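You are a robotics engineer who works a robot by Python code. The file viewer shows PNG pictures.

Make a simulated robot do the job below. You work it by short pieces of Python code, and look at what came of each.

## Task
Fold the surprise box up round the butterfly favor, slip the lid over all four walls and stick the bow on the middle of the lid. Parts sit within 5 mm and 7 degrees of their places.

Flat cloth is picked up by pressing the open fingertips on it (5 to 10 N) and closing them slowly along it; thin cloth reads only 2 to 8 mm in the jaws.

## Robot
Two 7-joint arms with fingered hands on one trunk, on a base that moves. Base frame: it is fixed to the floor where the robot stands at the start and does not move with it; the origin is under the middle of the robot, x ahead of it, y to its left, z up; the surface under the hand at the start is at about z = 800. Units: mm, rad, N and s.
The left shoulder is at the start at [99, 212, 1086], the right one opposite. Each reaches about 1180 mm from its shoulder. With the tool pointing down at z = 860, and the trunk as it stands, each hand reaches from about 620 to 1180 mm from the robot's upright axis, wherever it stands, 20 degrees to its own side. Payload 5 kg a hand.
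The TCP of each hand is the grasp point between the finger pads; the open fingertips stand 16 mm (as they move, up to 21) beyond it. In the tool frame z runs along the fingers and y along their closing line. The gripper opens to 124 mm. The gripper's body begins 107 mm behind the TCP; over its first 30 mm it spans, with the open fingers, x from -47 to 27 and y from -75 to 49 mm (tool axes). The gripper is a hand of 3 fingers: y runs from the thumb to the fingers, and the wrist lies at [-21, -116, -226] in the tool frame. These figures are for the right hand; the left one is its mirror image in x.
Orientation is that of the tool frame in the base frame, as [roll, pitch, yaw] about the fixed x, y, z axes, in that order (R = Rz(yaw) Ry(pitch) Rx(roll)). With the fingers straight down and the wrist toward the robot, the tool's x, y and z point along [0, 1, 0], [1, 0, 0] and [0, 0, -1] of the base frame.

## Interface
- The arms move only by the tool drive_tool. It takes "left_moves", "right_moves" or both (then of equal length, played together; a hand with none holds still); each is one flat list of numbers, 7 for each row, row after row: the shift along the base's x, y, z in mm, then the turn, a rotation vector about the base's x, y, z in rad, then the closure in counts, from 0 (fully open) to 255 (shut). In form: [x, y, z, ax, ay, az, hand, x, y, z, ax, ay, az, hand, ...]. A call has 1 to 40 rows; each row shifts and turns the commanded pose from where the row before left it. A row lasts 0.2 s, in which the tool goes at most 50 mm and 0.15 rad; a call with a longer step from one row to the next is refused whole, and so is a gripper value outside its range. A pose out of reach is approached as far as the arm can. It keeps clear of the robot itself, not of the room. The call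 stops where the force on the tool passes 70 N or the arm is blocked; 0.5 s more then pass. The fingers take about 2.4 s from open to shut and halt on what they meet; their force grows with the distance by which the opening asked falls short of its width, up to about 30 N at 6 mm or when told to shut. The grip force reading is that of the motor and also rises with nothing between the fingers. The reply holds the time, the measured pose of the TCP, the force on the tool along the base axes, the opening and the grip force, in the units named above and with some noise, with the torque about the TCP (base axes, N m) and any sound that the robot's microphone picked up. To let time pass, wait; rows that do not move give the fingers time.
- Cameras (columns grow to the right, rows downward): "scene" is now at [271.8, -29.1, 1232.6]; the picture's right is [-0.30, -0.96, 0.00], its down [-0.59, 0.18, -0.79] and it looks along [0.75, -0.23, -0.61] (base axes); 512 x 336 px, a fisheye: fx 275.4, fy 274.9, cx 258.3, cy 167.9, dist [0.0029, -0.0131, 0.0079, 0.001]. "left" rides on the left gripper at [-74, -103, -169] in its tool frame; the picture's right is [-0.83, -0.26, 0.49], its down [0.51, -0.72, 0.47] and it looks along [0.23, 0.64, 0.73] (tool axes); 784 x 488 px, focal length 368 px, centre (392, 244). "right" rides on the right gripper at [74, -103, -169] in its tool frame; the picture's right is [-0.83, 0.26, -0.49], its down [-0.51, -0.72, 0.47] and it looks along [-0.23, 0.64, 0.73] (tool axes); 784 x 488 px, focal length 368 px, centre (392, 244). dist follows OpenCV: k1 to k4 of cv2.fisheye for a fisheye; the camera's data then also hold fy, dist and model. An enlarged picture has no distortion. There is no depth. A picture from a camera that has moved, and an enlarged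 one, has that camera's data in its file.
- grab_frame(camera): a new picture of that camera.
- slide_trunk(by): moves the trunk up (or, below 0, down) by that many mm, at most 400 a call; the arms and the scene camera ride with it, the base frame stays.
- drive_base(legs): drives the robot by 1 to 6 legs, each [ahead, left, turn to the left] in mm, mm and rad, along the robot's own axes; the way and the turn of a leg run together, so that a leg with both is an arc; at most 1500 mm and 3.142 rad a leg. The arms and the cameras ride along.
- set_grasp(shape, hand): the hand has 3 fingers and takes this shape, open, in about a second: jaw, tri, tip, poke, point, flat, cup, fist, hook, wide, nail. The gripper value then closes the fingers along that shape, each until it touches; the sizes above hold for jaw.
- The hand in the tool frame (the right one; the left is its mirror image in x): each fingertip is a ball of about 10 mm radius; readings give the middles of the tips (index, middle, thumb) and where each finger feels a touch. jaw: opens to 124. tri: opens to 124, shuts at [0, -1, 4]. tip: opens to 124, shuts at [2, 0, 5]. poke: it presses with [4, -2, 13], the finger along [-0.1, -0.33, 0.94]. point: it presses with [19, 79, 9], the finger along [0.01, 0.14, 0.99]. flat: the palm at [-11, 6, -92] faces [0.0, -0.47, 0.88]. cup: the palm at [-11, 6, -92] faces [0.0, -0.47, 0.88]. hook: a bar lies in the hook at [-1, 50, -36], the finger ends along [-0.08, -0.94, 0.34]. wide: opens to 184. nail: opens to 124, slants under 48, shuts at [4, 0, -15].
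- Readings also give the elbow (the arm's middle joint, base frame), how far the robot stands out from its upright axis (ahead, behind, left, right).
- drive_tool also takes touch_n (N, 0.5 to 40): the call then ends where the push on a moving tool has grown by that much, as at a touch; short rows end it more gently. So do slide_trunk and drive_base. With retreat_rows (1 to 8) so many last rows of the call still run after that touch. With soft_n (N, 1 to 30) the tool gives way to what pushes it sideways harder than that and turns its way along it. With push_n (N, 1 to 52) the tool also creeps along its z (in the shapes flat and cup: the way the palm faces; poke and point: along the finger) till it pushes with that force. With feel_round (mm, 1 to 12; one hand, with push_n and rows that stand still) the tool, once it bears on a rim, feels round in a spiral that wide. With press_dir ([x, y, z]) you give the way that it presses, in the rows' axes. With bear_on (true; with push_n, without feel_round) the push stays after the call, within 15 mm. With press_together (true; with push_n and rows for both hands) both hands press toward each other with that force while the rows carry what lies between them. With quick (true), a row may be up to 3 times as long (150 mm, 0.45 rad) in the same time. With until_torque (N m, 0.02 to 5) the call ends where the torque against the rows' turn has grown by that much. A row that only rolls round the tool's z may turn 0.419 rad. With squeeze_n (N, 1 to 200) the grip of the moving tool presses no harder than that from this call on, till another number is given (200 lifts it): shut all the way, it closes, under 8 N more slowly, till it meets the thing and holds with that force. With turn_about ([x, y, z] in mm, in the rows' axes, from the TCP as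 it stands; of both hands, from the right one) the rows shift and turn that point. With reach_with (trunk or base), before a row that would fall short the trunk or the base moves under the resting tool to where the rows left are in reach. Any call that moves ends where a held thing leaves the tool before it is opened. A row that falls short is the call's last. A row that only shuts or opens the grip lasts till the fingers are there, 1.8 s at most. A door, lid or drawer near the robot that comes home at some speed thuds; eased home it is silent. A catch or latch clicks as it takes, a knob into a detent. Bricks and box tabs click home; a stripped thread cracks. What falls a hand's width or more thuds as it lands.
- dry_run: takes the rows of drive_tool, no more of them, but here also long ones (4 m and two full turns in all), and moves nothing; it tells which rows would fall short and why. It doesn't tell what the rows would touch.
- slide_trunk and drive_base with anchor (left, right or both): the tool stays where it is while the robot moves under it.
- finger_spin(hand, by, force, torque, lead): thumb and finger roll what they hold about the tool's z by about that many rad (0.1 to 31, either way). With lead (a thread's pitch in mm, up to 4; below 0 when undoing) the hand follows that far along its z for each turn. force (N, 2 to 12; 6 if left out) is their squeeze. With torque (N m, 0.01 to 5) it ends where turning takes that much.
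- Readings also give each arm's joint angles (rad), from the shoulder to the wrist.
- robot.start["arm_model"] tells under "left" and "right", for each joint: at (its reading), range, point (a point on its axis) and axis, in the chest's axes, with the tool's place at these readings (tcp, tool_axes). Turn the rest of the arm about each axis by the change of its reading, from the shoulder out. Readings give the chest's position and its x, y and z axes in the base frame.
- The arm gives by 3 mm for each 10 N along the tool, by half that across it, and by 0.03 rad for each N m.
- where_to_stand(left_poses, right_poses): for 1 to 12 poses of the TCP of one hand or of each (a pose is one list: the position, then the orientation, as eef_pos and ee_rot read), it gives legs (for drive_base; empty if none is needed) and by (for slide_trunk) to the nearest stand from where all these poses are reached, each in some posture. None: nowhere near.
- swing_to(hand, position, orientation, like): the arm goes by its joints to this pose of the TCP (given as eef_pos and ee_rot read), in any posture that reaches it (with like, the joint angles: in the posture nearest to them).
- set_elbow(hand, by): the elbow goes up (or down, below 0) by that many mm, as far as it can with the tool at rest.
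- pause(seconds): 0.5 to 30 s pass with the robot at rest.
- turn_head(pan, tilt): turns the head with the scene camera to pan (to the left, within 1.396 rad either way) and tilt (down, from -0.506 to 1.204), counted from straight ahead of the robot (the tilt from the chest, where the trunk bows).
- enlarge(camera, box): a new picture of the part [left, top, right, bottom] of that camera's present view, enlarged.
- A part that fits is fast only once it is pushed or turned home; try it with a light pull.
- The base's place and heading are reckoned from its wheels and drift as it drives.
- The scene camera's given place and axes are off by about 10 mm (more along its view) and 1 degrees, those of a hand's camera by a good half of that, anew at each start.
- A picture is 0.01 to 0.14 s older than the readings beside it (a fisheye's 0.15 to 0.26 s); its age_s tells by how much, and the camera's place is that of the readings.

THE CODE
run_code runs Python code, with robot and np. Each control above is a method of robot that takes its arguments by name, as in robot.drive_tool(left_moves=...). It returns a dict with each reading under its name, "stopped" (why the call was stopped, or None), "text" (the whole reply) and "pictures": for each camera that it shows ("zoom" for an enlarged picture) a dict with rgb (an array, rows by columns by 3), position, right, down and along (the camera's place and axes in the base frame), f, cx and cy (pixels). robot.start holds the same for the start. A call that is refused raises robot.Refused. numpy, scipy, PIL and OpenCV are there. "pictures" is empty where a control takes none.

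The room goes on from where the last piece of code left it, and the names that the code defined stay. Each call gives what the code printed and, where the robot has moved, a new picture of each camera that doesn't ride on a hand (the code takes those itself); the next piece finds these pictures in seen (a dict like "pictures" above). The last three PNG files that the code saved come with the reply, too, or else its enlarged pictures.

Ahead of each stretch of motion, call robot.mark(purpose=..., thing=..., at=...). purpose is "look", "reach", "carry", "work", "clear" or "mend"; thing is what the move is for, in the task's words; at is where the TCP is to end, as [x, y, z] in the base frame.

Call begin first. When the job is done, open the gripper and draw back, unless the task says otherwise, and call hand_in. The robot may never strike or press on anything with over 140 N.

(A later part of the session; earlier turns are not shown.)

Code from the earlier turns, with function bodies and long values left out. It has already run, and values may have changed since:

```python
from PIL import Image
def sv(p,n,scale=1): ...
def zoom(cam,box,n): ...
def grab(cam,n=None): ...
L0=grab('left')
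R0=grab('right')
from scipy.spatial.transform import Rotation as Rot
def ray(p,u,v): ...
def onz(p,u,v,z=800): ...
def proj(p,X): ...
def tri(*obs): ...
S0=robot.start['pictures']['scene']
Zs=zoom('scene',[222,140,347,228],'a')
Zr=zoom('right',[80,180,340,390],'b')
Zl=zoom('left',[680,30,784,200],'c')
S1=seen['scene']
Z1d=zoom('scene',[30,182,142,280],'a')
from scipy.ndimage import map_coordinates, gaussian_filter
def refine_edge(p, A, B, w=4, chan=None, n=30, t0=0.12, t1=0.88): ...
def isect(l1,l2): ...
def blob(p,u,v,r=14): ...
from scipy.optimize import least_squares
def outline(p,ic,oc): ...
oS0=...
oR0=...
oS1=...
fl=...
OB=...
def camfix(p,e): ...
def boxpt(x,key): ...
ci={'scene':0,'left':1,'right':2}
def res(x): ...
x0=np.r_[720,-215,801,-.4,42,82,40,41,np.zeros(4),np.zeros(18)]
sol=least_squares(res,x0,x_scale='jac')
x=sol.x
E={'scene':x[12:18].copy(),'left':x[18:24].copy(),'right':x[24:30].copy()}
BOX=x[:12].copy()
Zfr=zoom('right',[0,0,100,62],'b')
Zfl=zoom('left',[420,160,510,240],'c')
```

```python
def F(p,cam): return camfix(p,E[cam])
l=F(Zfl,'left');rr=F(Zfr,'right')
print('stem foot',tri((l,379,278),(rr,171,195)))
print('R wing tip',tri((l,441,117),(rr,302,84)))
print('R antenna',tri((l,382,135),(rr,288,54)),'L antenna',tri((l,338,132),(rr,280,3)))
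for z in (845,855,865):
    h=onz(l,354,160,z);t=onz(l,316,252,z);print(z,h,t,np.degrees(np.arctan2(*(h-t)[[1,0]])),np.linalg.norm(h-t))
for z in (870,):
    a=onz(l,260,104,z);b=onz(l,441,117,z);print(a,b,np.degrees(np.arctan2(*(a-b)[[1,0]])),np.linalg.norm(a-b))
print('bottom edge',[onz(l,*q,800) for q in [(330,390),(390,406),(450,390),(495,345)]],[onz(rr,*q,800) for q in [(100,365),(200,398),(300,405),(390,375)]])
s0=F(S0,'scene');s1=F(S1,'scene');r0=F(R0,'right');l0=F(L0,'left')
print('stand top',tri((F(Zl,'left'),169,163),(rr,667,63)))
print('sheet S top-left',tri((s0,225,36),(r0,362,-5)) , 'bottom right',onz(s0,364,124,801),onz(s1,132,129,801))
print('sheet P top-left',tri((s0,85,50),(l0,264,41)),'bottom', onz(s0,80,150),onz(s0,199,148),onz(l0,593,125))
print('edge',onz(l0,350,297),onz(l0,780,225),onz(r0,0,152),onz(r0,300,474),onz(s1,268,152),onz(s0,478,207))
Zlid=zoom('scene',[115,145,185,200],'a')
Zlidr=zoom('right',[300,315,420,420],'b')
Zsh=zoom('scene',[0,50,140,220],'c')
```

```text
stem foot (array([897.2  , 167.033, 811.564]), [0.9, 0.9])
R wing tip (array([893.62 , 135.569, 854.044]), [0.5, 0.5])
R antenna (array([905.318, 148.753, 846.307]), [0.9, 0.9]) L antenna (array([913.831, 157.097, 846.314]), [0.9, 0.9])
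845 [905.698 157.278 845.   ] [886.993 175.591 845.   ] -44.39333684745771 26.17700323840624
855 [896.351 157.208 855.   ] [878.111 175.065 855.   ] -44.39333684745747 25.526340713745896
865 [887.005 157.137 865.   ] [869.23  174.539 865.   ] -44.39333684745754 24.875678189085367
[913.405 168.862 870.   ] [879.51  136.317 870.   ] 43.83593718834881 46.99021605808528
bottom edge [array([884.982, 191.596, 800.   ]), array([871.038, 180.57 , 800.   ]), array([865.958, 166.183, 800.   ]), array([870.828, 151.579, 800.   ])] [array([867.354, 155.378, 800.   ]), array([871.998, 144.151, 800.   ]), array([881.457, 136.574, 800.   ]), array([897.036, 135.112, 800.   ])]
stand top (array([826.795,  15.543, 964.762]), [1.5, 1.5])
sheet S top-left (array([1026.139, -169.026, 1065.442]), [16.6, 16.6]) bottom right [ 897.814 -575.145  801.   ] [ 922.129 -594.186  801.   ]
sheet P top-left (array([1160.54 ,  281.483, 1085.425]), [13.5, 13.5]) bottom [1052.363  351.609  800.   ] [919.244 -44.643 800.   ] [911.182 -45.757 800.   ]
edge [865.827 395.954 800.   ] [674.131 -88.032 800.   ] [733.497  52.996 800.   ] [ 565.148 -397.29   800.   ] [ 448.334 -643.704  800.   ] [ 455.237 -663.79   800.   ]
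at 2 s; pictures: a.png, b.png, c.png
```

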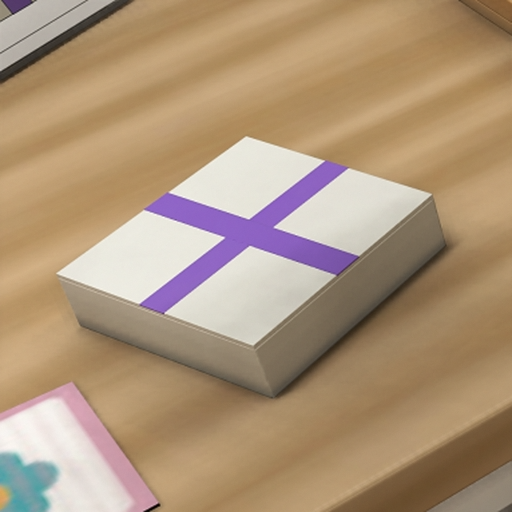

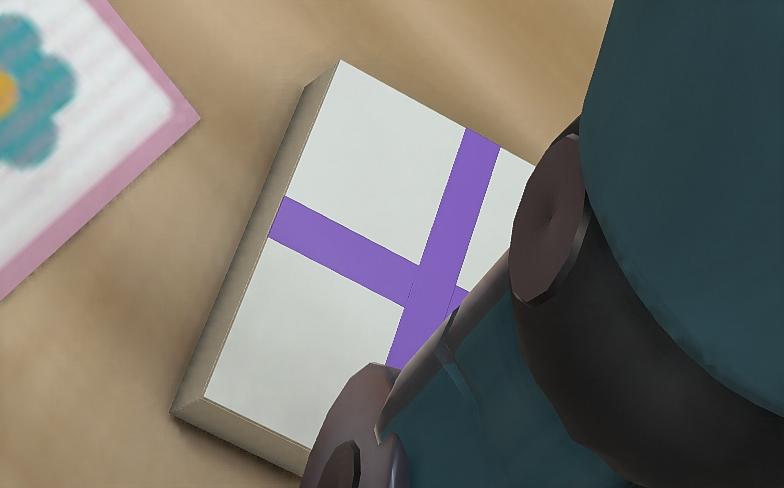

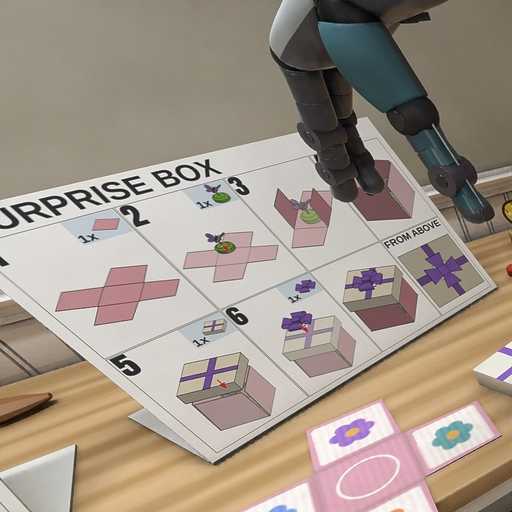

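```python
def setW(c,yaw):
    global WC,WY,U,V,RW
    WC=np.array(c,float);WY=yaw;U=np.array([np.cos(yaw),np.sin(yaw),0]);V=np.array([-U[1],U[0],0]);RW=np.array([U,V,[0,0,1.]]).T
def toW(X): return RW.T@(np.array(X,float)-WC)
def frW(w): return WC+RW@np.array(w,float)
setW(BOX[:3],BOX[3])
print('robot',toW([0,0,0]),'favor',toW([894,163,800]),'stand',toW([827,15,965]))
zl=F(Zlid,'scene');zr=F(Zlidr,'right')
print('lid',tri((zl,246,137),(zr,341,60)),tri((zl,56,275),(zr,205,398)),tri((zl,80,326),(zr,170,412)))
for z in (822,826):
    c=[onz(zl,*q,z) for q in [(246,137),(56,275),(256,346),(432,194)]]
    print(z,[toW(q) for q in c],[round(np.linalg.norm(c[i]-c[i-1]),1) for i in range(4)])
print('side table',[toW(onz(s1,*q)) for q in [(268,152),(350,197),(265,60),(395,100)]])
print('wreath sheet',[toW(onz(s1,*q,z)) for q,z in [((411,43),1080),((507,80),1080),((392,100),900)]])
print('edge',toW(onz(r0,0,152)),toW(onz(r0,300,474)))
print('sheet foot',toW([900,-162,800]),toW([910,-585,800]),toW([1052,351,800]),toW([915,-45,800]))
print('chair',toW(onz(s0,0,190,900)),toW(onz(s0,50,255,450)))
```

```text
robot [-750.706  -81.186 -800.681] favor [  6.732 420.903  -0.681] stand [  3.472 258.477 164.319]
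lid (array([ 672.442, -389.032,  891.372]), [36.2, 36.2]) (array([ 619.346, -339.449,  907.102]), [19.7, 19.7]) (array([ 619.69 , -339.588,  886.305]), [19.5, 19.5])
822 [array([ 111.449, -233.592,   21.319]), array([  74.294, -143.676,   21.319]), array([ -15.397, -181.668,   21.319]), array([  22.44 , -270.776,   21.319])] [np.float64(96.5), np.float64(97.3), np.float64(97.4), np.float64(96.8)]
826 [array([ 105.17 , -232.009,   25.319]), array([  68.386, -142.991,   25.319]), array([ -20.409, -180.603,   25.319]), array([  17.05 , -268.822,   25.319])] [np.float64(95.5), np.float64(96.3), np.float64(96.4), np.float64(95.8)]
side table [array([ -84.996, -496.144,   -0.681]), array([-337.742, -509.364,   -0.681]), array([  562.362, -1101.725,    -0.681]), array([ -172.1  , -1152.093,    -0.681])]
wreath sheet [array([-241.17 , -988.349,  279.319]), array([-574.117, -994.477,  279.319]), array([-247.011, -887.018,   99.319])]
edge [-97.439 256.554  -0.681] [ -74.733 -223.637   -0.681]
sheet foot [140.311 124.563  -0.681] [ 316.184 -260.272   -0.681] [ 77.867 655.952  -0.681] [107.994 238.008  -0.681]
chair [-234.803  676.759   99.319] [-150.566  876.674 -350.681]
at 2 s; pictures: none, as the robot has not moved
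```

```python
robot.mark(purpose='look',thing='butterfly favor',at=[640.5,230.5,1072.2])
r=robot.turn_head(pan=0.4,tilt=0.66)
```

```text
at 4 s; pictures: scene
```

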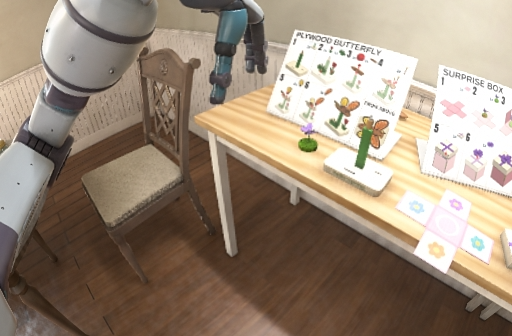

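```python
S2=seen['scene']
Z2a=zoom('scene',[390,180,500,280],'a')
Z2f=zoom('scene',[280,105,340,165],'b')
Z2c=zoom('scene',[390,80,460,170],'c')
s2=F(S2,'scene')
print('chair',toW(onz(s2,142,280,0)),toW(onz(s2,212,233,0)),toW(onz(s2,195,62,950)),'other',toW(onz(s2,57,263,0)))
```

```text
chair [-539.157  936.631 -800.681] [ -63.761  945.368 -800.681] [-21.375 924.048 149.319] other [-966.955 1373.418 -800.681]
at 4 s; pictures: a.png, b.png, c.png
```

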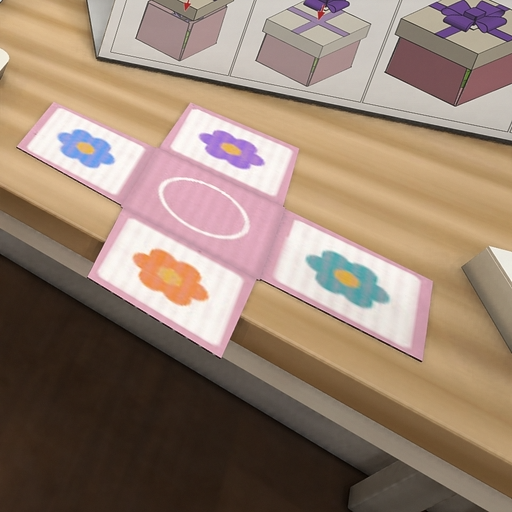

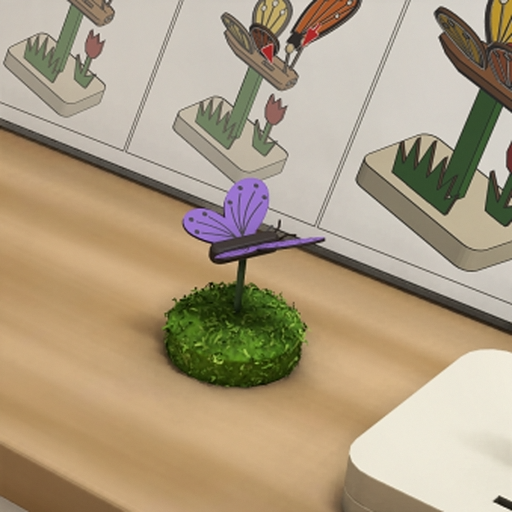

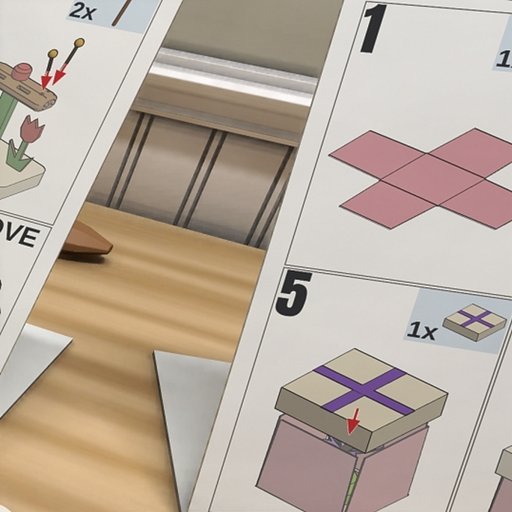

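```python
oS2=outline(Z2a,[(284,205),(156,145),(123,205),(257,279)],[((299,149),(191,103)),((54,102),(18,147)),((89,277),(222,355)),((423,360),(432,279))])
for k,q in enumerate([(232,149),(85,148),(170,275),(347,277)]):
    OB+= [('scene',Z2a,('oa',k),oS2[k][3]),('scene',Z2a,('ob',k),oS2[k][4]),('scene',Z2a,('fl',k),blob(Z2a,*q,r=22))]
FREE={'stem':[('left',Zfl,(379,278)),('right',Zfr,(171,195)),('scene',Z2f,(238,313))],
'rwing':[('left',Zfl,(441,117)),('right',Zfr,(302,84)),('scene',Z2f,(325,239))],
'lant':[('left',Zfl,(338,132)),('right',Zfr,(280,3)),('scene',Z2f,(277,220))],
'stand':[('left',Zl,(169,163)),('right',Zfr,(667,63))],
'lidBL':[('scene',Zlid,(56,275)),('right',Zlidr,(341,60)),('scene',Z2a,(497,248)),('scene',Z1d,(448,55))],
'lidFL':[('scene',Zlid,(256,346)),('right',Zlidr,(205,398))],
'lidFLb':[('scene',Zlid,(273,397)),('right',Zlidr,(170,412))],
'shBL':[('scene',Zs,(79,96)),('left',Zl,(492,143)),('scene',Z1d,(79,190)),('scene',Z2a,(99,60))],
}
names=list(FREE)
def res2(x):
    r=list(res(x[:30]))
    for i,n in enumerate(names):
        for cam,p,uv in FREE[n]:
            e=x[12+6*ci[cam]:18+6*ci[cam]]
            r+=list((proj(camfix(p,e),x[30+3*i:33+3*i])-uv)/1.5)
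    return np.array(r)
x1=np.r_[x[:30],np.concatenate([tri(*[(F(p,c),*uv) for c,p,uv in FREE[n]])[0] for n in names])]
sol=least_squares(res2,x1,x_scale='jac',loss='soft_l1');x=sol.x
print(x[:12],np.degrees(x[8:12]));print(x[12:30].reshape(3,6));print(np.sqrt(np.mean(sol.fun**2)))
sd=np.sqrt(np.diag(np.linalg.inv(sol.jac.T@sol.jac)));print(sd[:12],sd[12:30].reshape(3,6))
for i,n in enumerate(names):print(n,x[30+3*i:33+3*i])
E={'scene':x[12:18].copy(),'left':x[18:24].copy(),'right':x[24:30].copy()}
BOX=x[:12].copy();setW(BOX[:3],BOX[3])
PW={n:toW(x[30+3*i:33+3*i]) for i,n in enumerate(names)};print(PW)
```

```text
[ 726.329 -223.362  800.548   -0.406   43.221   88.123   41.22    45.195   -0.      -0.005   -0.003   -0.004] [-0.001 -0.278 -0.162 -0.247]
[[-0.423  8.296  1.949 -0.006 -0.014  0.009]
 [ 0.72   1.825 -6.094  0.    -0.001 -0.003]
 [10.435  0.814 -1.148  0.002  0.002  0.001]]
0.812069652741327
[5.671 3.682 6.052 0.004 2.049 2.214 0.446 2.064 0.005 0.005 0.005 0.005] [[0.593 3.019 2.51  0.001 0.004 0.003]
 [2.68  2.956 4.106 0.004 0.004 0.003]
 [4.15  2.368 3.983 0.003 0.003 0.003]]
stem [900.434 165.654 814.908]
rwing [897.521 134.647 856.739]
lant [917.648 156.239 849.026]
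stand [831.017  14.88  965.663]
lidBL [ 736.109 -385.814  824.091]
lidFL [ 638.676 -384.927  823.219]
lidFLb [ 638.768 -384.255  798.702]
shBL [ 903.914 -163.51   799.872]
{'stem': array([  6.361, 426.152,  14.361]), 'rwing': array([ 15.929, 396.514,  56.191]), 'lant': array([ 25.894, 424.299,  48.479]), 'stand': array([  2.116, 260.219, 165.115]), 'lidBL': array([  73.127, -145.392,   23.543]), 'lidFL': array([ -16.74 , -183.047,   22.672]), 'lidFLb': array([ -16.921, -182.393,   -1.846]), 'shBL': array([139.525, 125.106,  -0.676])}
at 4 s; pictures: none, as the robot has not moved
```

```python
AM=robot.start['arm_model']
def fk(hand,q,chest=None):
    m=AM[hand];R=np.eye(3);t=np.zeros(3);pts=[]
    for i in range(7):
        a=np.array(m['axis'][i],float);a/=np.linalg.norm(a);p=np.array(m['point'][i],float)
        pts.append(R@p+t)
        Ri=Rot.from_rotvec(a*(q[i]-m['at'][i])).as_matrix()
        t=t+R@(p-Ri@p);R=R@Ri
    P=R@np.array(m['tcp'])+t;M=R@np.array(m['tool_axes']).T;pts=np.array(pts)
    if chest is not None:
        cp,cR=chest;P=cp+cR@P;M=cR@M;pts=cp+pts@cR.T
    return P,M,pts
CH0=(np.array([82.2,0,1097.9]),np.array(robot.start['chest axes']).T)
def ik(hand,P,M,q0,chest=CH0,w=0.02):
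    lo,hi=np.array(AM[hand]['range']).T
    def f(q):
        p,m,_=fk(hand,q,chest)
        return np.r_[(p-P)/100,Rot.from_matrix(m@M.T).as_rotvec(),w*(q-q0)]
    s=least_squares(f,np.clip(q0,lo+1e-3,hi-1e-3),bounds=(lo,hi))
    s=least_squares(lambda q:np.r_[f(q)[:6],1e-3*(q-s.x)],s.x,bounds=(lo,hi))
    return s.x,np.linalg.norm(s.fun[:3])*100,np.linalg.norm(s.fun[3:6])
def Rz(a): return Rot.from_rotvec([0,0,a]).as_matrix()
R_STD=np.array([[0,1,0],[1,0,0],[0,0,-1.]]).T
def ori(yaw,tilt=0,roll=0):
    # yaw: heading of tool y ; tilt: fingers' z leans toward +y heading ; roll: about heading
    return Rz(yaw)@Rot.from_rotvec([roll,0,0]).as_matrix()@Rot.from_rotvec([0,-tilt,0]).as_matrix()@R_STD
qL=np.array(AM['left']['at']);qR=np.array(AM['right']['at'])
for D in (780,850):
    print('D',D)
    q=qL
    for yaw in (0,-.5,-1,-1.57,-1.95):
        q,e,a=ik('left',np.array([D+6,426,812.]),ori(yaw),q);print('fav',yaw,q,round(e,1),round(a,3),fk('left',q,CH0)[2][3])
    q=qL
    for yaw in (1.57,1,.5,0,-.5,-1,-1.57,-2,-2.5,-3.14):
        q,e,a=ik('left',np.array([D,0,812.]),ori(yaw),q);print('box',yaw,q,round(e,1),round(a,3),fk('left',q,CH0)[2][3])
    q=qR
    for tilt in (0,.3,.6,.9):
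        M=ori(0,tilt);P=np.array([D-125,0,785.])-M@np.array([19,79,0])
        q,e,a=ik('right',P,M,q);print('F',tilt,q,round(e,1),round(a,3),fk('right',q,CH0)[2][[3,5]].ravel())
```

```text
D 780
fav 0 [ 1.378  1.1   -0.612  1.824  0.964 -1.266  0.522] 0.0 0.0 [279.692 628.841 933.459]
fav -0.5 [ 1.37   1.081 -0.551  1.692  1.316 -1.207 -0.13 ] 0.0 0.0 [283.873 624.992 928.108]
fav -1 [ 1.438  0.989 -0.526  1.504  1.572 -1.403 -0.734] 0.0 0.0 [320.603 601.446 916.123]
fav -1.57 [ 1.581  0.866 -0.585  1.27   1.684 -1.743 -1.287] 0.0 0.0 [380.295 563.254 921.457]
fav -1.95 [ 1.68   0.79  -0.661  1.134  1.68  -1.962 -1.626] 0.0 0.0 [417.878 536.119 934.957]
box 1.57 [ 2.263  0.217 -1.761  1.443  1.419 -2.007  2.751] 0.0 0.0 [ 572.709  280.129 1108.219]
box 1 [ 2.332  0.307 -1.837  1.666  1.212 -1.788  2.334] 0.0 0.0 [ 562.152  323.373 1137.138]
box 0.5 [ 2.373  0.415 -1.882  1.816  1.053 -1.524  1.964] 0.0 0.0 [ 545.291  373.162 1152.151]
box 0 [ 2.391  0.53  -1.907  1.887  0.98  -1.199  1.541] 0.0 0.0 [ 522.825  424.355 1155.292]
box -0.5 [ 2.392  0.615 -1.917  1.861  1.113 -0.859  0.974] 0.0 0.0 [ 503.497  460.188 1151.663]
box -1 [ 2.278  0.657 -1.776  1.745  1.535 -0.761  0.113] 0.0 0.0 [ 498.074  476.017 1109.474]
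box -1.57 [ 2.12   0.598 -1.552  1.539  1.928 -1.036 -0.752] 0.0 0.0 [ 512.598  451.447 1052.8  ]
box -2 [ 2.087  0.497 -1.489  1.365  2.065 -1.32  -1.213] 0.0 0.0 [ 533.32   408.551 1038.767]
box -2.5 [ 2.095  0.363 -1.488  1.18   2.104 -1.643 -1.662] 0.0 0.0 [ 555.995  348.18  1040.018]
box -3.14 [ 2.133  0.219 -1.555  1.05   2.014 -1.959 -2.216] 0.0 0.0 [ 572.055  280.72  1054.027]
F 0 [ 1.493  0.566 -1.061  2.386 -2.647  1.938 -1.858] 0.0 0.0 [ 429.063 -441.7    825.588  460.251  -40.31  1010.551]
F 0.3 [ 1.997  0.644 -1.802  2.459 -2.862  1.743 -1.33 ] 0.0 0.0 [ 491.8   -470.963  996.009  402.299  -40.301  942.931]
F 0.6 [ 2.515  0.101 -2.566  2.427 -2.862  1.821 -0.459] 0.2 0.011 [ 562.324 -240.356 1204.61   367.238  -37.558  862.393]
F 0.9 [ 2.404  0.046 -2.566  2.327 -2.862  2.007 -0.455] 4.0 0.189 [ 573.393 -214.336 1152.917  369.469  -13.232  814.879]
D 850
fav 0 [ 1.494  0.961 -0.652  1.624  0.927 -1.282  0.42 ] 0.0 0.0 [338.672 591.413 918.009]
fav -0.5 [ 1.5    0.934 -0.589  1.482  1.263 -1.257 -0.225] 0.0 0.0 [347.329 584.388 914.916]
fav -1 [ 1.579  0.845 -0.567  1.266  1.495 -1.456 -0.826] 0.0 0.0 [385.675 556.756 917.069]
fav -1.57 [ 1.736  0.719 -0.632  0.971  1.58  -1.783 -1.414] 0.0 0.0 [445.388 510.933 943.922]
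fav -1.95 [ 1.849  0.63  -0.723  0.77   1.549 -1.985 -1.802] 0.0 0.0 [483.437 474.559 972.95 ]
box 1.57 [ 2.214  0.145 -1.704  1.193  1.29  -2.007  2.557] 0.0 0.0 [ 576.938  245.481 1087.191]
box 1 [ 2.272  0.263 -1.776  1.453  1.132 -1.768  2.17 ] 0.0 0.0 [ 568.837  302.022 1112.035]
box 0.5 [ 2.304  0.38  -1.811  1.616  1.018 -1.493  1.809] 0.0 0.0 [ 554.074  356.733 1124.433]
box 0 [ 2.312  0.492 -1.82   1.688  0.998 -1.17   1.377] 0.0 0.0 [ 534.785  407.057 1125.456]
box -0.5 [ 2.288  0.567 -1.793  1.654  1.191 -0.875  0.769] 0.0 0.0 [ 519.76   439.256 1114.748]
box -1 [ 2.164  0.581 -1.617  1.522  1.588 -0.858 -0.075] 0.0 0.0 [ 517.624  444.286 1068.704]
box -1.57 [ 2.058  0.485 -1.431  1.283  1.91  -1.16  -0.878] 0.0 0.0 [ 534.375  403.266 1028.013]
box -2 [ 2.053  0.364 -1.39   1.067  2.014 -1.452 -1.337] 0.0 0.0 [ 553.939  348.982 1024.607]
box -2.5 [ 2.085  0.202 -1.415  0.815  2.019 -1.779 -1.825] 0.0 0.0 [ 571.571  273.069 1036.253]
box -3.14 [ 2.194  0.025 -1.734  0.607  2.072 -2.007 -2.499] 0.0 0.0 [ 577.467  188.336 1076.633]
F 0 [ 1.531  0.557 -1.031  2.23  -2.623  1.832 -1.944] 0.0 0.0 [ 440.688 -438.465  838.07   530.25   -40.311 1010.55 ]
F 0.3 [ 1.893  0.675 -1.63   2.318 -2.862  1.626 -1.507] 0.0 0.0 [ 474.741 -482.858  963.871  472.298  -40.304  942.929]
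F 0.6 [ 2.56   0.149 -2.566  2.299 -2.862  1.641 -0.526] 0.5 0.029 [ 554.673 -263.421 1224.777  438.044  -33.295  864.587]
F 0.9 [ 2.403  0.053 -2.566  2.176 -2.862  1.962 -0.483] 3.5 0.18 [ 573.476 -217.278 1152.139  431.536    3.07   794.932]
at 4 s; pictures: none, as the robot has not moved
```

```python
tgt=frW([-820,50,0])[:2];cur=np.array([-0.5,-2.1]);th=WY+0.002
d=Rz(-(-0.002)-th/2)[:2,:2]@(tgt-cur)/np.sinc(th/2/np.pi)
print(tgt,d,th)
robot.mark(purpose='reach',thing='butterfly favor',at=[900,165,812])
r=robot.drive_base(legs=[[float(d[0]),float(d[1]),float(th)]])
print(r['text'])
```

```text
[ -7.306 146.34 ] [-36.979 144.969] -0.4038885050345147
time_s: 5.7
left_eef_pos: [673.3, 108.7, 1071.8]
left_ee_rot: [3.14, -0.001, 1.17]
left_wrist_force: [-0.4, 0.3, -0.1]
left_moment: [0.01, 0.01, -0.04]
left_gripper_width: 123.5
left_gripper_force: 0.2
left_shape: jaw
left_fingertips: [[-8.9, 70.4, 3.9], [15.9, 72.0, 4.6], [-0.2, -71.9, 2.0]]
left_joint angles: [1.843, 0.855, -0.56, 2.215, 1.145, -2.011, 0.942]
left_elbow: [595.4, 503.0, 1001.2]
right_eef_pos: [433.9, -399.3, 1087.1]
right_ee_rot: [-3.14, 0.001, 1.169]
right_wrist_force: [1.2, 0.2, -0.7]
right_moment: [0.02, 0.01, -0.02]
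right_gripper_width: 123.8
right_gripper_force: 0.1
right_shape: jaw
right_fingertips: [[8.9, 71.0, 3.8], [-16.3, 71.8, 4.6], [-0.1, -72.3, 2.1]]
right_joint angles: [1.777, 1.103, -0.452, 2.199, -1.857, 1.88, -2.34]
right_elbow: [44.5, -560.5, 1022.2]
trunk travel left (down, up): [-275.0, 289.0]
robot x, y, heading: [-5.9, 148.1, -0.401]
stands out: [736.0, 297.0, 654.0, 728.0]
chest position: [70.1, 115.1, 1097.5]
chest axes: [[0.7434, -0.3142, -0.5904], [0.3898, 0.9209, 0.0007], [0.5435, -0.2307, 0.8071]]
head pan, tilt: [0.4, 0.66]
at 6 s; pictures: scene
```

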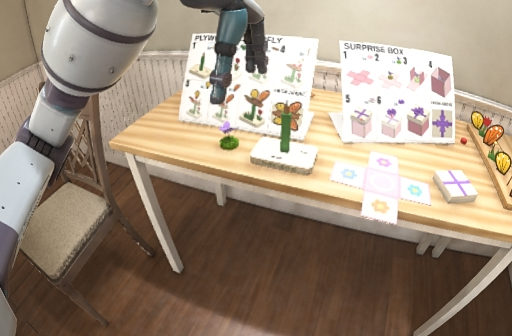

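```python
S3=seen['scene']
L1=grab('left');R1=grab('right')
def zoom_at(cam,p,X,half,n):
    u,v=proj(F(p,cam),X);H,W=p['rgb'].shape[:2]
    hx=half;hy=half if cam=='scene' else half*488/784
    return zoom(cam,[int(max(0,u-hx)),int(max(0,v-hy)),int(min(W,u+hx)),int(min(H,v+hy))],n)
Z3a=zoom_at('scene',S3,WC,56,'a')
```

```text
at 6 s; pictures: left.png, right.png, a.png
```

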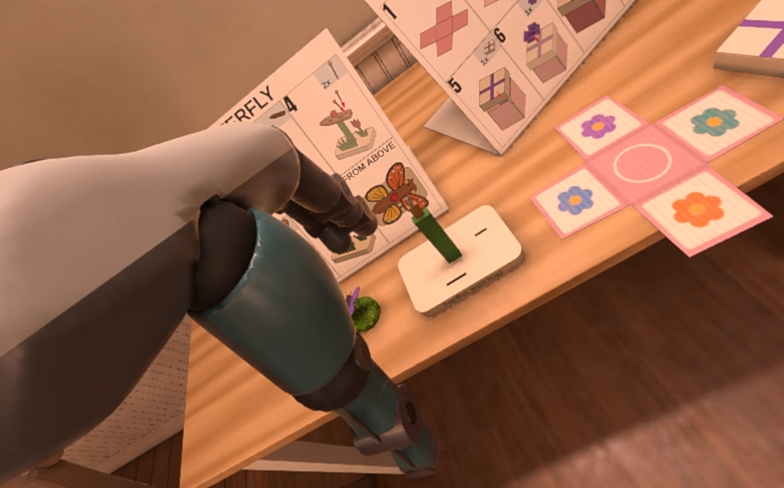

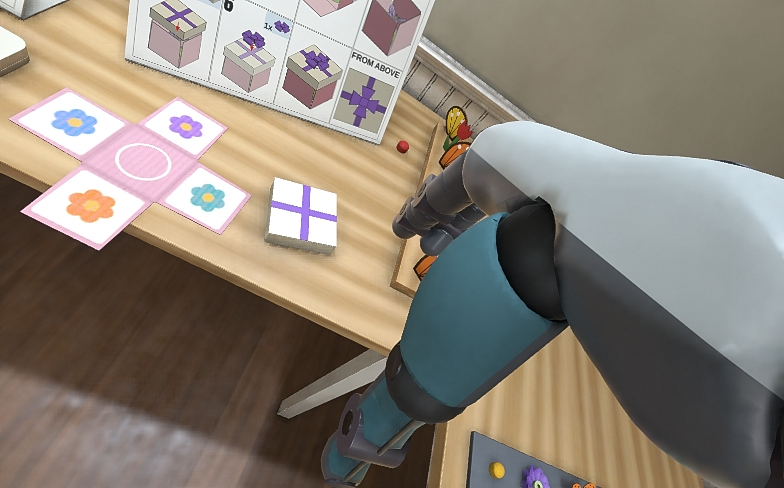

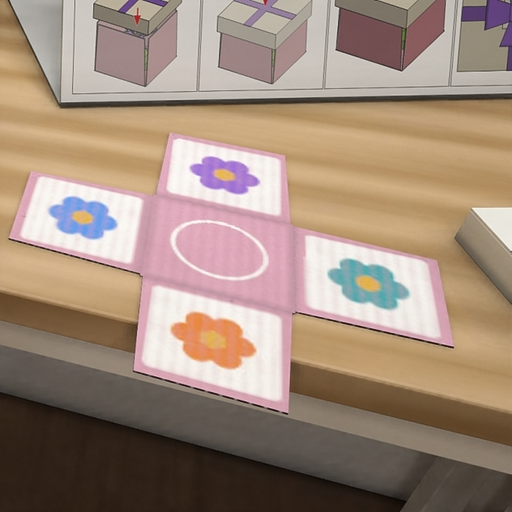

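```python
ZL1=zoom('left',[520,75,784,265],'a')
ZR1=zoom('right',[0,75,345,265],'b')
Z3f=zoom('scene',[200,105,300,180],'c')
```

```text
at 6 s; pictures: a.png, b.png, c.png
```

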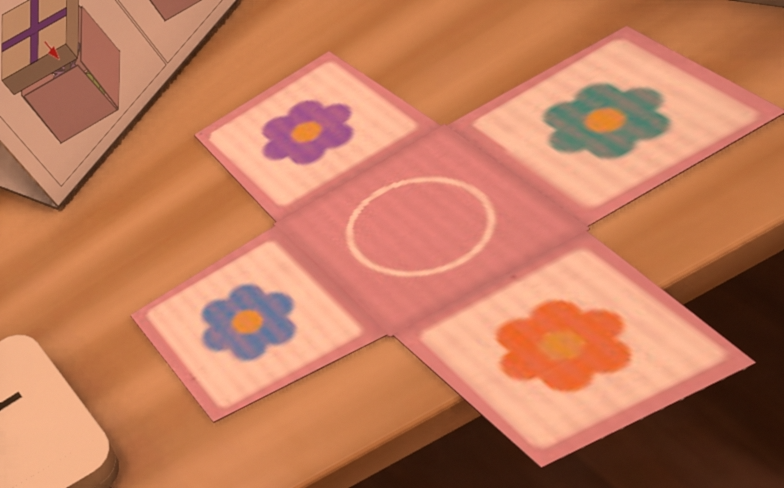

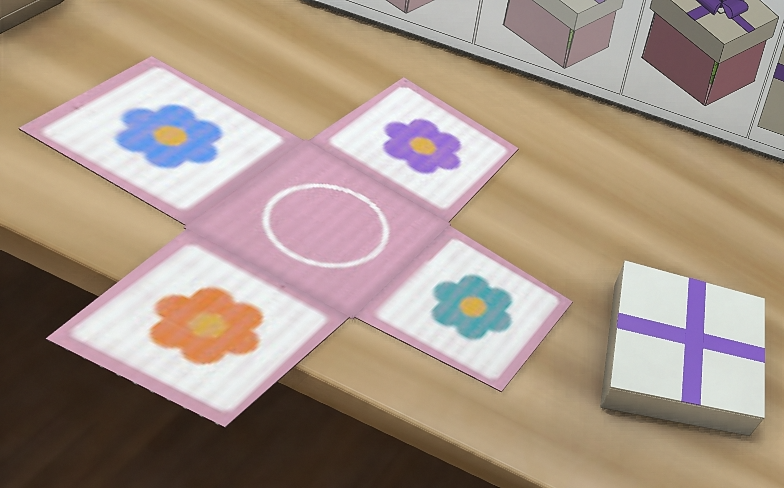

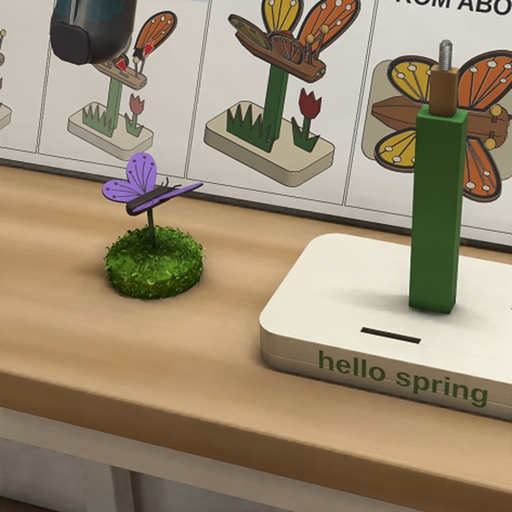

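```python
OBS=[(c,p,0,k,np.array(uv,float),0.5 if k[0]=='fl' else 1.0) for c,p,k,uv in OB]
for n in FREE:
    for c,p,uv in FREE[n]: OBS.append((c,p,0,n,np.array(uv,float),1.5))
def addbox(cam,p,ep,oc,flc,r=20):
    for k in range(4):
        for t,q in zip(('oa','ob'),oc[k]):
            if q is not None: OBS.append((cam,p,ep,(t,k),np.array(q,float),1.5))
        if flc[k] is not None: OBS.append((cam,p,ep,('fl',k),blob(p,*flc[k],r=r),0.5))
addbox('scene',Z3a,1,[((285,155),(170,132)),((31,171),(9,239)),((133,372),(288,413)),((454,347),(438,259))],[(224,174),(82,217),(213,339),(368,283)])
addbox('left',ZL1,1,[((330,51),(194,134)),((131,317),(214,422)),((541,467),(756,362)),(None,(627,27))],[(306,131),(247,321),(562,344),(605,120)],r=26)
addbox('right',ZR1,1,[((519,149),(404,77)),((152,56),(19,129)),((45,339),(225,427)),((502,391),(572,301))],[(423,145),(170,135),(206,324),(472,306)])
OBS+=[('scene',Z3f,1,'stem',np.array([153,246.]),1.5),('scene',Z3f,1,'rwing',np.array([202,184.]),1.5),('scene',Z3f,1,'stand',np.array([446,41.]),1.5),
('scene',Z3a,1,'shBL',np.array([59,106.]),1.5),('left',ZL1,1,'shBL',np.array([61,208.]),1.5),('scene',Z3a,1,'lidBL',np.array([472,207.]),1.5),
('right',ZR1,1,'lidBL',np.array([625,261.]),1.5),('right',ZR1,1,'lidFL',np.array([611,387.]),1.5),('right',ZR1,1,'lidFLb',np.array([601,407.]),1.5)]
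PT={n:x[30+3*i:33+3*i].copy() for i,n in enumerate(names)}
ODO=np.zeros(3);EXTRA=[]
def odo(p,o):
    q=dict(p);R=Rz(o[2]);q['position']=R@p['position']+np.array([o[0],o[1],0])
    for k in('right','down','along'):q[k]=R@p[k]
    return q
def bundle(verbose=True):
    global BOX,E,ODO,PT
    nm=list(PT)
    def rs(x):
        r=[];cache={}
        for cam,p,ep,key,uv,s in OBS:
            if id(p) not in cache:
                q=camfix(p,x[12+6*ci[cam]:18+6*ci[cam]])
                cache[id(p)]=odo(q,x[30:33]) if ep==0 else q
            X=boxpt(x,key) if isinstance(key,tuple) else x[33+3*nm.index(key):36+3*nm.index(key)]
            r+=list((proj(cache[id(p)],X)-uv)/s)
        for cam,s in(('scene',1),('left',.6),('right',.6)):
            e=x[12+6*ci[cam]:18+6*ci[cam]];r+=list(e[:3]/(s*np.array([6,6,10])))+list(e[3:]/(s*.012))
        r+=[(x[2]-801)/10,(x[4]-x[6]-2)/1]+list(x[8:12]/0.003)+list(x[30:33]/np.array([6,6,.012]))
        for f in EXTRA:r.append(f(x))
        return np.array(r)
    x0=np.r_[BOX,E['scene'],E['left'],E['right'],ODO,np.concatenate([PT[n] for n in nm])]
    s=least_squares(rs,x0,x_scale='jac',loss='soft_l1');x=s.x
    BOX=x[:12].copy();E={'scene':x[12:18].copy(),'left':x[18:24].copy(),'right':x[24:30].copy()};ODO=x[30:33].copy()
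    PT={n:x[33+3*i:36+3*i].copy() for i,n in enumerate(nm)};setW(BOX[:3],BOX[3])
    sd=np.sqrt(np.diag(np.linalg.inv(s.jac.T@s.jac)))
    if verbose:
        print('box',BOX,'sd',sd[:4]);print(x[12:30].reshape(3,6));print('odo',ODO,'rms',np.sqrt(np.mean(s.fun**2)))
        for n in nm:print(n,PT[n],toW(PT[n]))
    return s
s=bundle()
```

```text
box [ 733.311 -222.98   799.471   -0.396   43.403   88.73    41.465   45.489    0.002    0.002   -0.005   -0.005] sd [6.582 4.528 6.211 0.005]
[[ 0.04   6.873  1.147 -0.005 -0.014  0.01 ]
 [ 4.23  -1.717 -7.383 -0.001 -0.006 -0.003]
 [15.154  0.367 -1.054  0.006 -0.001 -0.001]]
odo [ 1.298 -3.514  0.008] rms 1.3491472702409883
stem [900.04  167.75  818.973] [  3.247 424.804  19.502]
rwing [898.27  137.521 859.804] [ 13.265 396.228  60.333]
lant [916.997 158.235 853.285] [ 22.561 422.559  53.814]
stand [832.857  16.451 968.865] [ -0.43  259.3   169.393]
lidBL [ 744.904 -386.559  823.35 ] [  73.746 -146.472   23.878]
lidFL [ 647.22  -386.87   821.563] [ -16.27  -184.409   22.091]
lidFLb [ 647.387 -386.302  796.639] [ -16.335 -183.821   -2.833]
shBL [ 908.542 -160.518  801.149] [137.617 125.176   1.678]
at 6 s; pictures: none, as the robot has not moved
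```

```python
for (cam,p,ep,key,uv,sg) in OBS:
    q=F(p,cam);q=odo(q,ODO) if ep==0 else q
    X=boxpt(BOX,key) if isinstance(key,tuple) else PT[key]
    e=proj(q,X)-uv
    if np.linalg.norm(e)/sg>2: print(cam,ep,round(p['f']),key,e)
print({k:v for k,v in ZR1.items() if k!='rgb'});print({k:v for k,v in R1.items() if k!='rgb'})
```

```text
scene 0 1080 ('fl', 2) [-1.033  0.37 ]
right 0 855 ('fl', 0) [0.483 0.897]
right 0 855 ('fl', 1) [1.509 0.569]
left 0 1056 ('oa', 1) [-6.18   0.351]
left 0 1056 ('ob', 1) [-6.57   1.674]
left 0 1056 ('fl', 1) [-4.99   0.744]
left 0 1056 ('ob', 0) [-4.862  0.734]
left 0 2244 rwing [-6.228 -0.16 ]
scene 0 1910 lant [ 6.284 -0.799]
scene 0 638 lidBL [-7.913 -1.71 ]
left 1 945 ('fl', 0) [ 1.401 -0.075]
left 1 945 ('fl', 2) [ 1.22  -0.262]
left 1 945 ('ob', 3) [ 1.796 -2.791]
left 1 945 ('fl', 3) [ 2.175 -0.85 ]
right 1 836 ('ob', 1) [-1.428 -2.973]
scene 1 1370 stand [ 2.728 -2.351]
{'position': array([ 368.4, -290.4, 1255.9]), 'right': array([-0.083, -0.866,  0.493]), 'down': array([-0.862, -0.186, -0.471]), 'along': array([ 0.5  , -0.464, -0.731]), 'f': 835.9, 'cx': 890.8, 'cy': 412.2, 'age_s': 0.044}
{'position': array([ 368.4, -290.4, 1255.9]), 'right': array([-0.083, -0.866,  0.493]), 'down': array([-0.862, -0.186, -0.471]), 'along': array([ 0.5  , -0.464, -0.731]), 'f': 367.8, 'cx': 392.0, 'cy': 244.0, 'age_s': 0.044}
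at 6 s; pictures: none, as the robot has not moved
```

```python
def test(fs=0.02,k1s=1e-6,pp=1e-6):
    nm=list(PT);n0=33+3*len(nm)
    def pj(q,X,g):
        d=X-q['position'];c=np.array([d@q['right'],d@q['down'],d@q['along']]);xy=c[:2]/c[2]
        xy=xy*(1+g[0]+g[1]*xy@xy)+g[2:4]
        return np.array([q['cx'],q['cy']])+q['f']*xy
    def rs(x):
        r=[];cache={}
        for cam,p,ep,key,uv,s in OBS:
            if id(p) not in cache:
                q=camfix(p,x[12+6*ci[cam]:18+6*ci[cam]])
                cache[id(p)]=odo(q,x[30:33]) if ep==0 else q
            X=boxpt(x,key) if isinstance(key,tuple) else x[33+3*nm.index(key):36+3*nm.index(key)]
            r+=list((pj(cache[id(p)],X,x[n0+4*ci[cam]:n0+4*ci[cam]+4])-uv)/s)
        for cam,s in(('scene',1),('left',.6),('right',.6)):
            e=x[12+6*ci[cam]:18+6*ci[cam]];r+=list(e[:3]/(s*np.array([6,6,10])))+list(e[3:]/(s*.012))
        r+=[(x[2]-801)/10,(x[4]-x[6]-2)/1]+list(x[8:12]/0.003)+list(x[30:33]/np.array([6,6,.012]))
        r+=list((x[n0:].reshape(3,4)/np.array([fs,k1s,pp,pp])).ravel())
        return np.array(r)
    x0=np.r_[BOX,E['scene'],E['left'],E['right'],ODO,np.concatenate([PT[n] for n in nm]),np.zeros(12)]
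    s=least_squares(rs,x0,x_scale='jac',loss='soft_l1');x=s.x
    print('cost',s.cost,'box',x[:8]);print(x[12:30].reshape(3,6));print(x[30:33]);print(x[n0:].reshape(3,4))
    return x
print(s.cost)
xa=test();xb=test(k1s=.02);xc=test(pp=.02)
```

```text
107.58934270353326
cost 95.28537375805118 box [ 723.679 -218.161  807.733   -0.396   42.739   87.107   40.806   44.637]
[[ 0.057  6.98  -1.315 -0.005 -0.013  0.01 ]
 [ 8.115 -2.836  0.097 -0.01  -0.012 -0.003]
 [10.301  0.282 -1.003  0.002  0.    -0.001]]
[ 0.985 -2.3    0.008]
[[ 0.001 -0.     0.    -0.   ]
 [-0.039  0.    -0.     0.   ]
 [-0.014 -0.    -0.    -0.   ]]
cost 91.00172629052116 box [ 724.719 -218.581  805.64    -0.396   42.862   87.287   40.922   44.698]
[[ 0.052  7.919  0.161 -0.005 -0.014  0.01 ]
 [ 2.916 -0.805 -6.313 -0.007 -0.001 -0.004]
 [ 9.007 -0.222  2.674  0.001  0.003 -0.002]]
[ 0.89  -2.457  0.008]
[[ 0.    -0.     0.    -0.   ]
 [-0.02   0.009  0.     0.   ]
 [-0.018 -0.004 -0.    -0.   ]]
cost 90.82262913911157 box [ 722.316 -218.56   809.411   -0.397   42.672   87.035   40.746   44.604]
[[ 1.979  6.203 -2.655 -0.003 -0.013  0.011]
 [ 6.475 -2.053 -0.681 -0.019 -0.006 -0.003]
 [ 9.554  0.187  0.687  0.001 -0.002 -0.   ]]
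[ 0.717 -1.947  0.008]
[[ 0.002 -0.     0.002 -0.002]
 [-0.039  0.     0.001  0.012]
 [-0.019 -0.    -0.005 -0.001]]
at 6 s; pictures: none, as the robot has not moved
```

```python
from PIL import ImageDraw
ST=r
def pose(rd,h): return np.array(rd[h+'_eef_pos'],float),Rot.from_euler('xyz',rd[h+'_ee_rot']).as_matrix()
def tips(rd,h):
    P,M=pose(rd,h);return P+np.array(rd[h+'_fingertips'])@M.T
def overlay(p,cam,pts,n,rad=10,cols=((255,0,0),(0,255,0))):
    im=Image.fromarray(p['rgb']).convert('RGB');d=ImageDraw.Draw(im)
    for q,c in zip((p,F(p,cam)),cols):
        if c is None: continue
        for X in pts:
            ax=X-q['position'];ax/=np.linalg.norm(ax);a=np.cross(ax,[0.3,0.5,0.8]);a/=np.linalg.norm(a);b=np.cross(ax,a)
            d.line([tuple(proj(q,X+rad*(a*np.cos(t)+b*np.sin(t)))) for t in np.linspace(0,6.2832,30)],fill=c)
    im.save(n+'.png')
za=zoom('right',[290,160,560,488],'a');overlay(za,'right',tips(ST,'right'),'a')
zb=zoom('left',[224,160,494,488],'b');overlay(zb,'left',tips(ST,'left'),'b')
zc=zoom('scene',[195,30,285,115],'c');overlay(zc,'scene',tips(ST,'left'),'c')
```

```text
at 6 s; pictures: a.png, b.png, c.png
```

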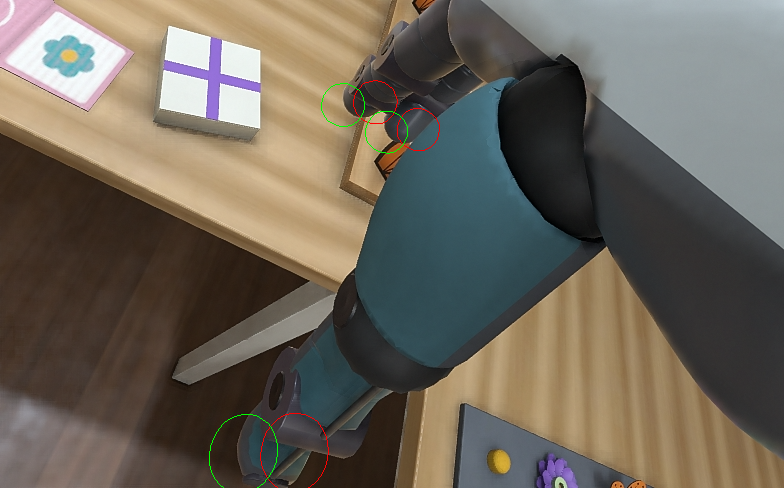

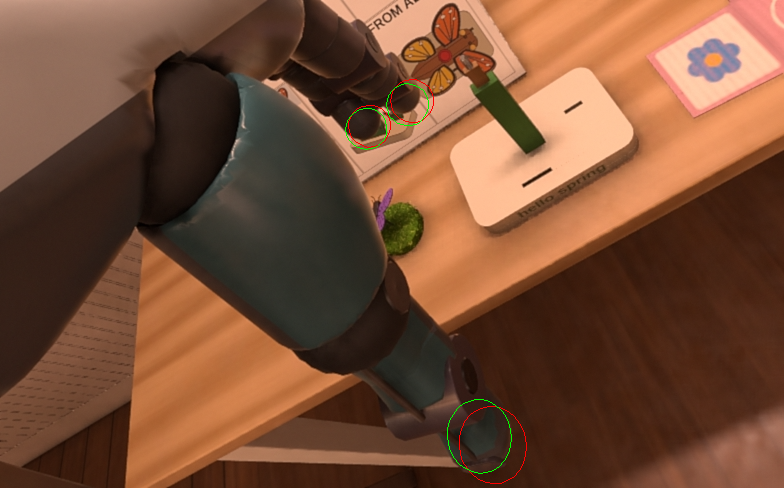

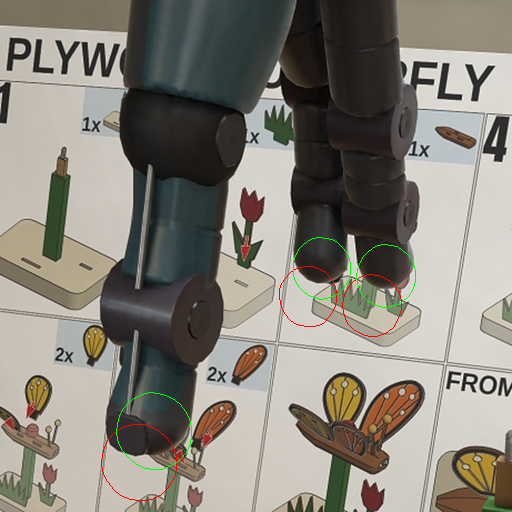

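```python
ZtR=zoom('right',[365,190,495,270],'a');overlay(ZtR,'right',tips(ST,'right'),'a')
ZtL=zoom('left',[289,190,419,270],'b');overlay(ZtL,'left',tips(ST,'left'),'b')
ZtS=zc
for z,cam,h in((ZtR,'right','right'),(ZtL,'left','left'),(ZtS,'scene','left')):
    print([proj(z,X) for X in tips(ST,h)])
```

```text
[array([294.379, 236.998]), array([467.741, 347.002]), array([ -32.247, 1651.527])]
[array([504.109, 231.04 ]), array([331.97 , 333.206]), array([ 829.726, 1621.09 ])]
[array([372.171, 305.824]), array([308.13 , 296.839]), array([139.36 , 462.725])]
at 6 s; pictures: a.png, b.png
```

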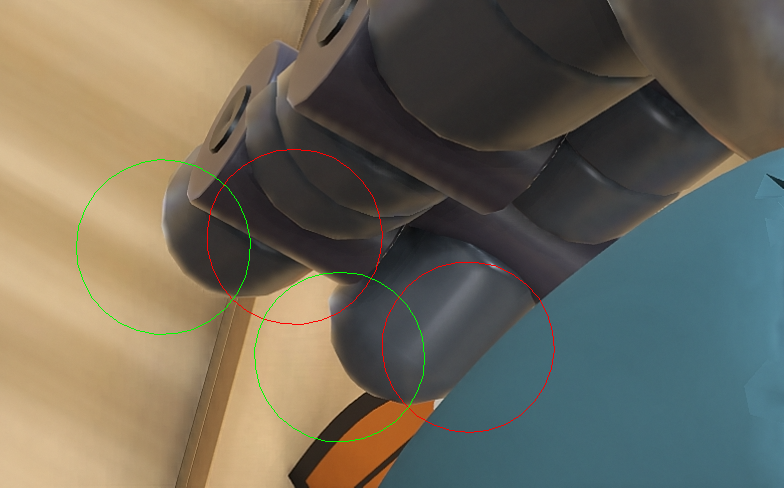

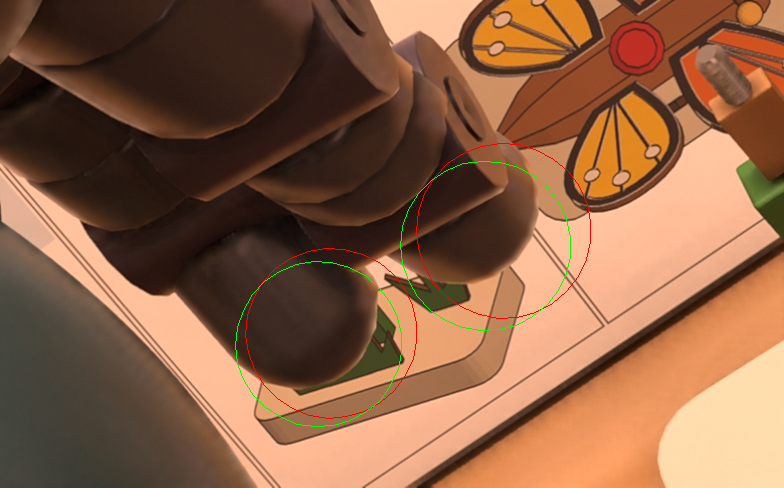

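```python
ST=robot.pause(seconds=0.5) if False else ST
TIP=[]
def addtip(cam,p,rd,h,i,uv,sig_mm=0.7):
    P,M=pose(rd,h);X=tips(rd,h)[i]
    TIP.append((cam,p,X,M,np.array(uv,float),sig_mm*p['f']/np.linalg.norm(X-p['position'])))
for cam,p,h,l in(('right',ZtR,'right',[(239,222),(405,328)]),('left',ZtL,'left',[(462,208),(302,312)]),('scene',ZtS,'left',[(385,262),(320,256)])):
    for i,uv in enumerate(l): addtip(cam,p,ST,h,i,uv,1.0)
FS={'scene':0.,'left':0.,'right':0.};TOFF=np.zeros(2)
def camfix2(p,e,fs):
    q=camfix(p,e);q['f']=p['f']*(1+fs)
    if 'fy' in p:q['fy']=p['fy']*(1+fs)
    return q
def F(p,cam): return camfix2(p,E[cam],FS[cam])
def bundle(verbose=True,fsig=0.01):
    global BOX,E,ODO,PT,FS,TOFF
    nm=list(PT);n0=33+3*len(nm)
    def rs(x):
        r=[];cache={}
        def C(cam,p,ep):
            if id(p) not in cache:
                q=camfix2(p,x[12+6*ci[cam]:18+6*ci[cam]],x[n0+ci[cam]])
                cache[id(p)]=odo(q,x[30:33]) if ep==0 else q
            return cache[id(p)]
        for cam,p,ep,key,uv,s in OBS:
            X=boxpt(x,key) if isinstance(key,tuple) else x[33+3*nm.index(key):36+3*nm.index(key)]
            r+=list((proj(C(cam,p,ep),X)-uv)/s)
        for cam,p,X,M,uv,s in TIP:
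            r+=list((proj(C(cam,p,1),X+M@np.r_[0,x[n0+3:n0+5]])-uv)/s)
        for cam,s in(('scene',1),('left',.6),('right',.6)):
            e=x[12+6*ci[cam]:18+6*ci[cam]];r+=list(e[:3]/(s*np.array([6,6,10])))+list(e[3:]/(s*.012))
        r+=[(x[2]-801)/10,(x[4]-x[6]-2)/1]+list(x[8:12]/0.003)+list(x[30:33]/np.array([6,6,.012]))+list(x[n0:n0+3]/fsig)+list(x[n0+3:]/2)
        for f in EXTRA:r.append(f(x))
        return np.array(r)
    x0=np.r_[BOX,E['scene'],E['left'],E['right'],ODO,np.concatenate([PT[n] for n in nm]),[FS[c] for c in ci],TOFF]
    s=least_squares(rs,x0,x_scale='jac',loss='soft_l1');x=s.x
    BOX=x[:12].copy();E={'scene':x[12:18].copy(),'left':x[18:24].copy(),'right':x[24:30].copy()};ODO=x[30:33].copy()
    FS={c:x[n0+ci[c]] for c in ci};TOFF=x[n0+3:].copy()
    PT={n:x[33+3*i:36+3*i].copy() for i,n in enumerate(nm)};setW(BOX[:3],BOX[3])
    sd=np.sqrt(np.diag(np.linalg.inv(s.jac.T@s.jac)))
    if verbose:
        print('box',BOX,'sd',sd[:4]);print(x[12:30].reshape(3,6));print('odo',ODO,'cost',s.cost,'rms',np.sqrt(np.mean(s.fun**2)),'fs',x[n0:])
        for n in nm:print(n,PT[n],toW(PT[n]))
    return s
s=bundle(fsig=0.0001);s=bundle()
```

```text
box [ 724.333 -217.588  802.963   -0.395   42.744   87.283   40.803   44.72     0.002    0.002   -0.004   -0.005] sd [2.249 1.165 2.717 0.002]
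[[ 0.044 10.517  1.99  -0.005 -0.014  0.009]
 [ 6.819  1.951 -8.705 -0.003 -0.003 -0.002]
 [ 8.016  3.521 -2.638  0.006 -0.001 -0.002]]
odo [ 1.06  -2.161  0.008] cost 112.46959203703469 rms 1.3936770765624493 fs [ 0.    -0.    -0.    -0.684 -0.764]
stem [888.326 167.151 822.041] [  3.29  418.218  19.078]
rwing [886.495 137.277 862.324] [ 13.097 389.941  59.361]
lant [905.068 157.822 855.789] [ 22.333 416.052  52.826]
stand [822.503  18.319 969.46 ] [ -0.183 255.517 166.497]
lidBL [ 735.834 -378.516  826.5  ] [  72.55  -144.106   23.537]
lidFL [ 639.674 -378.874  824.814] [ -16.065 -181.445   21.851]
lidFLb [ 639.825 -378.305  800.31 ] [ -16.145 -180.862   -2.653]
shBL [ 896.071 -155.865  805.043] [134.755 123.063   2.08 ]
box [ 723.183 -217.155  804.52    -0.395   42.673   87.012   40.74    44.593    0.003    0.002   -0.005   -0.005] sd [2.196 1.097 2.679 0.002]
[[ 0.072 10.199  0.692 -0.005 -0.014  0.009]
 [ 8.42  -0.948  1.569 -0.011 -0.009 -0.003]
 [ 7.698  2.073  0.905  0.003 -0.    -0.002]]
odo [ 1.126 -2.025  0.008] cost 101.84779076493741 rms 1.1505633045258619 fs [ 0.002 -0.036 -0.012  0.016 -1.035]
stem [887.831 167.374 822.687] [  3.827 418.278  18.167]
rwing [885.931 137.157 863.169] [ 13.713 389.661  58.649]
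lant [904.921 158.158 856.271] [ 23.148 416.356  51.751]
stand [823.006  18.578 969.458] [  1.319 255.994 164.938]
lidBL [ 734.568 -377.92   827.944] [  72.431 -143.975   23.424]
lidFL [ 638.495 -378.183  826.398] [ -16.127 -181.224   21.878]
lidFLb [ 638.451 -377.571  802.098] [ -16.403 -180.676   -2.422]
shBL [ 895.187 -155.799  806.255] [135.098 122.875   1.735]
at 6 s; pictures: none, as the robot has not moved
```

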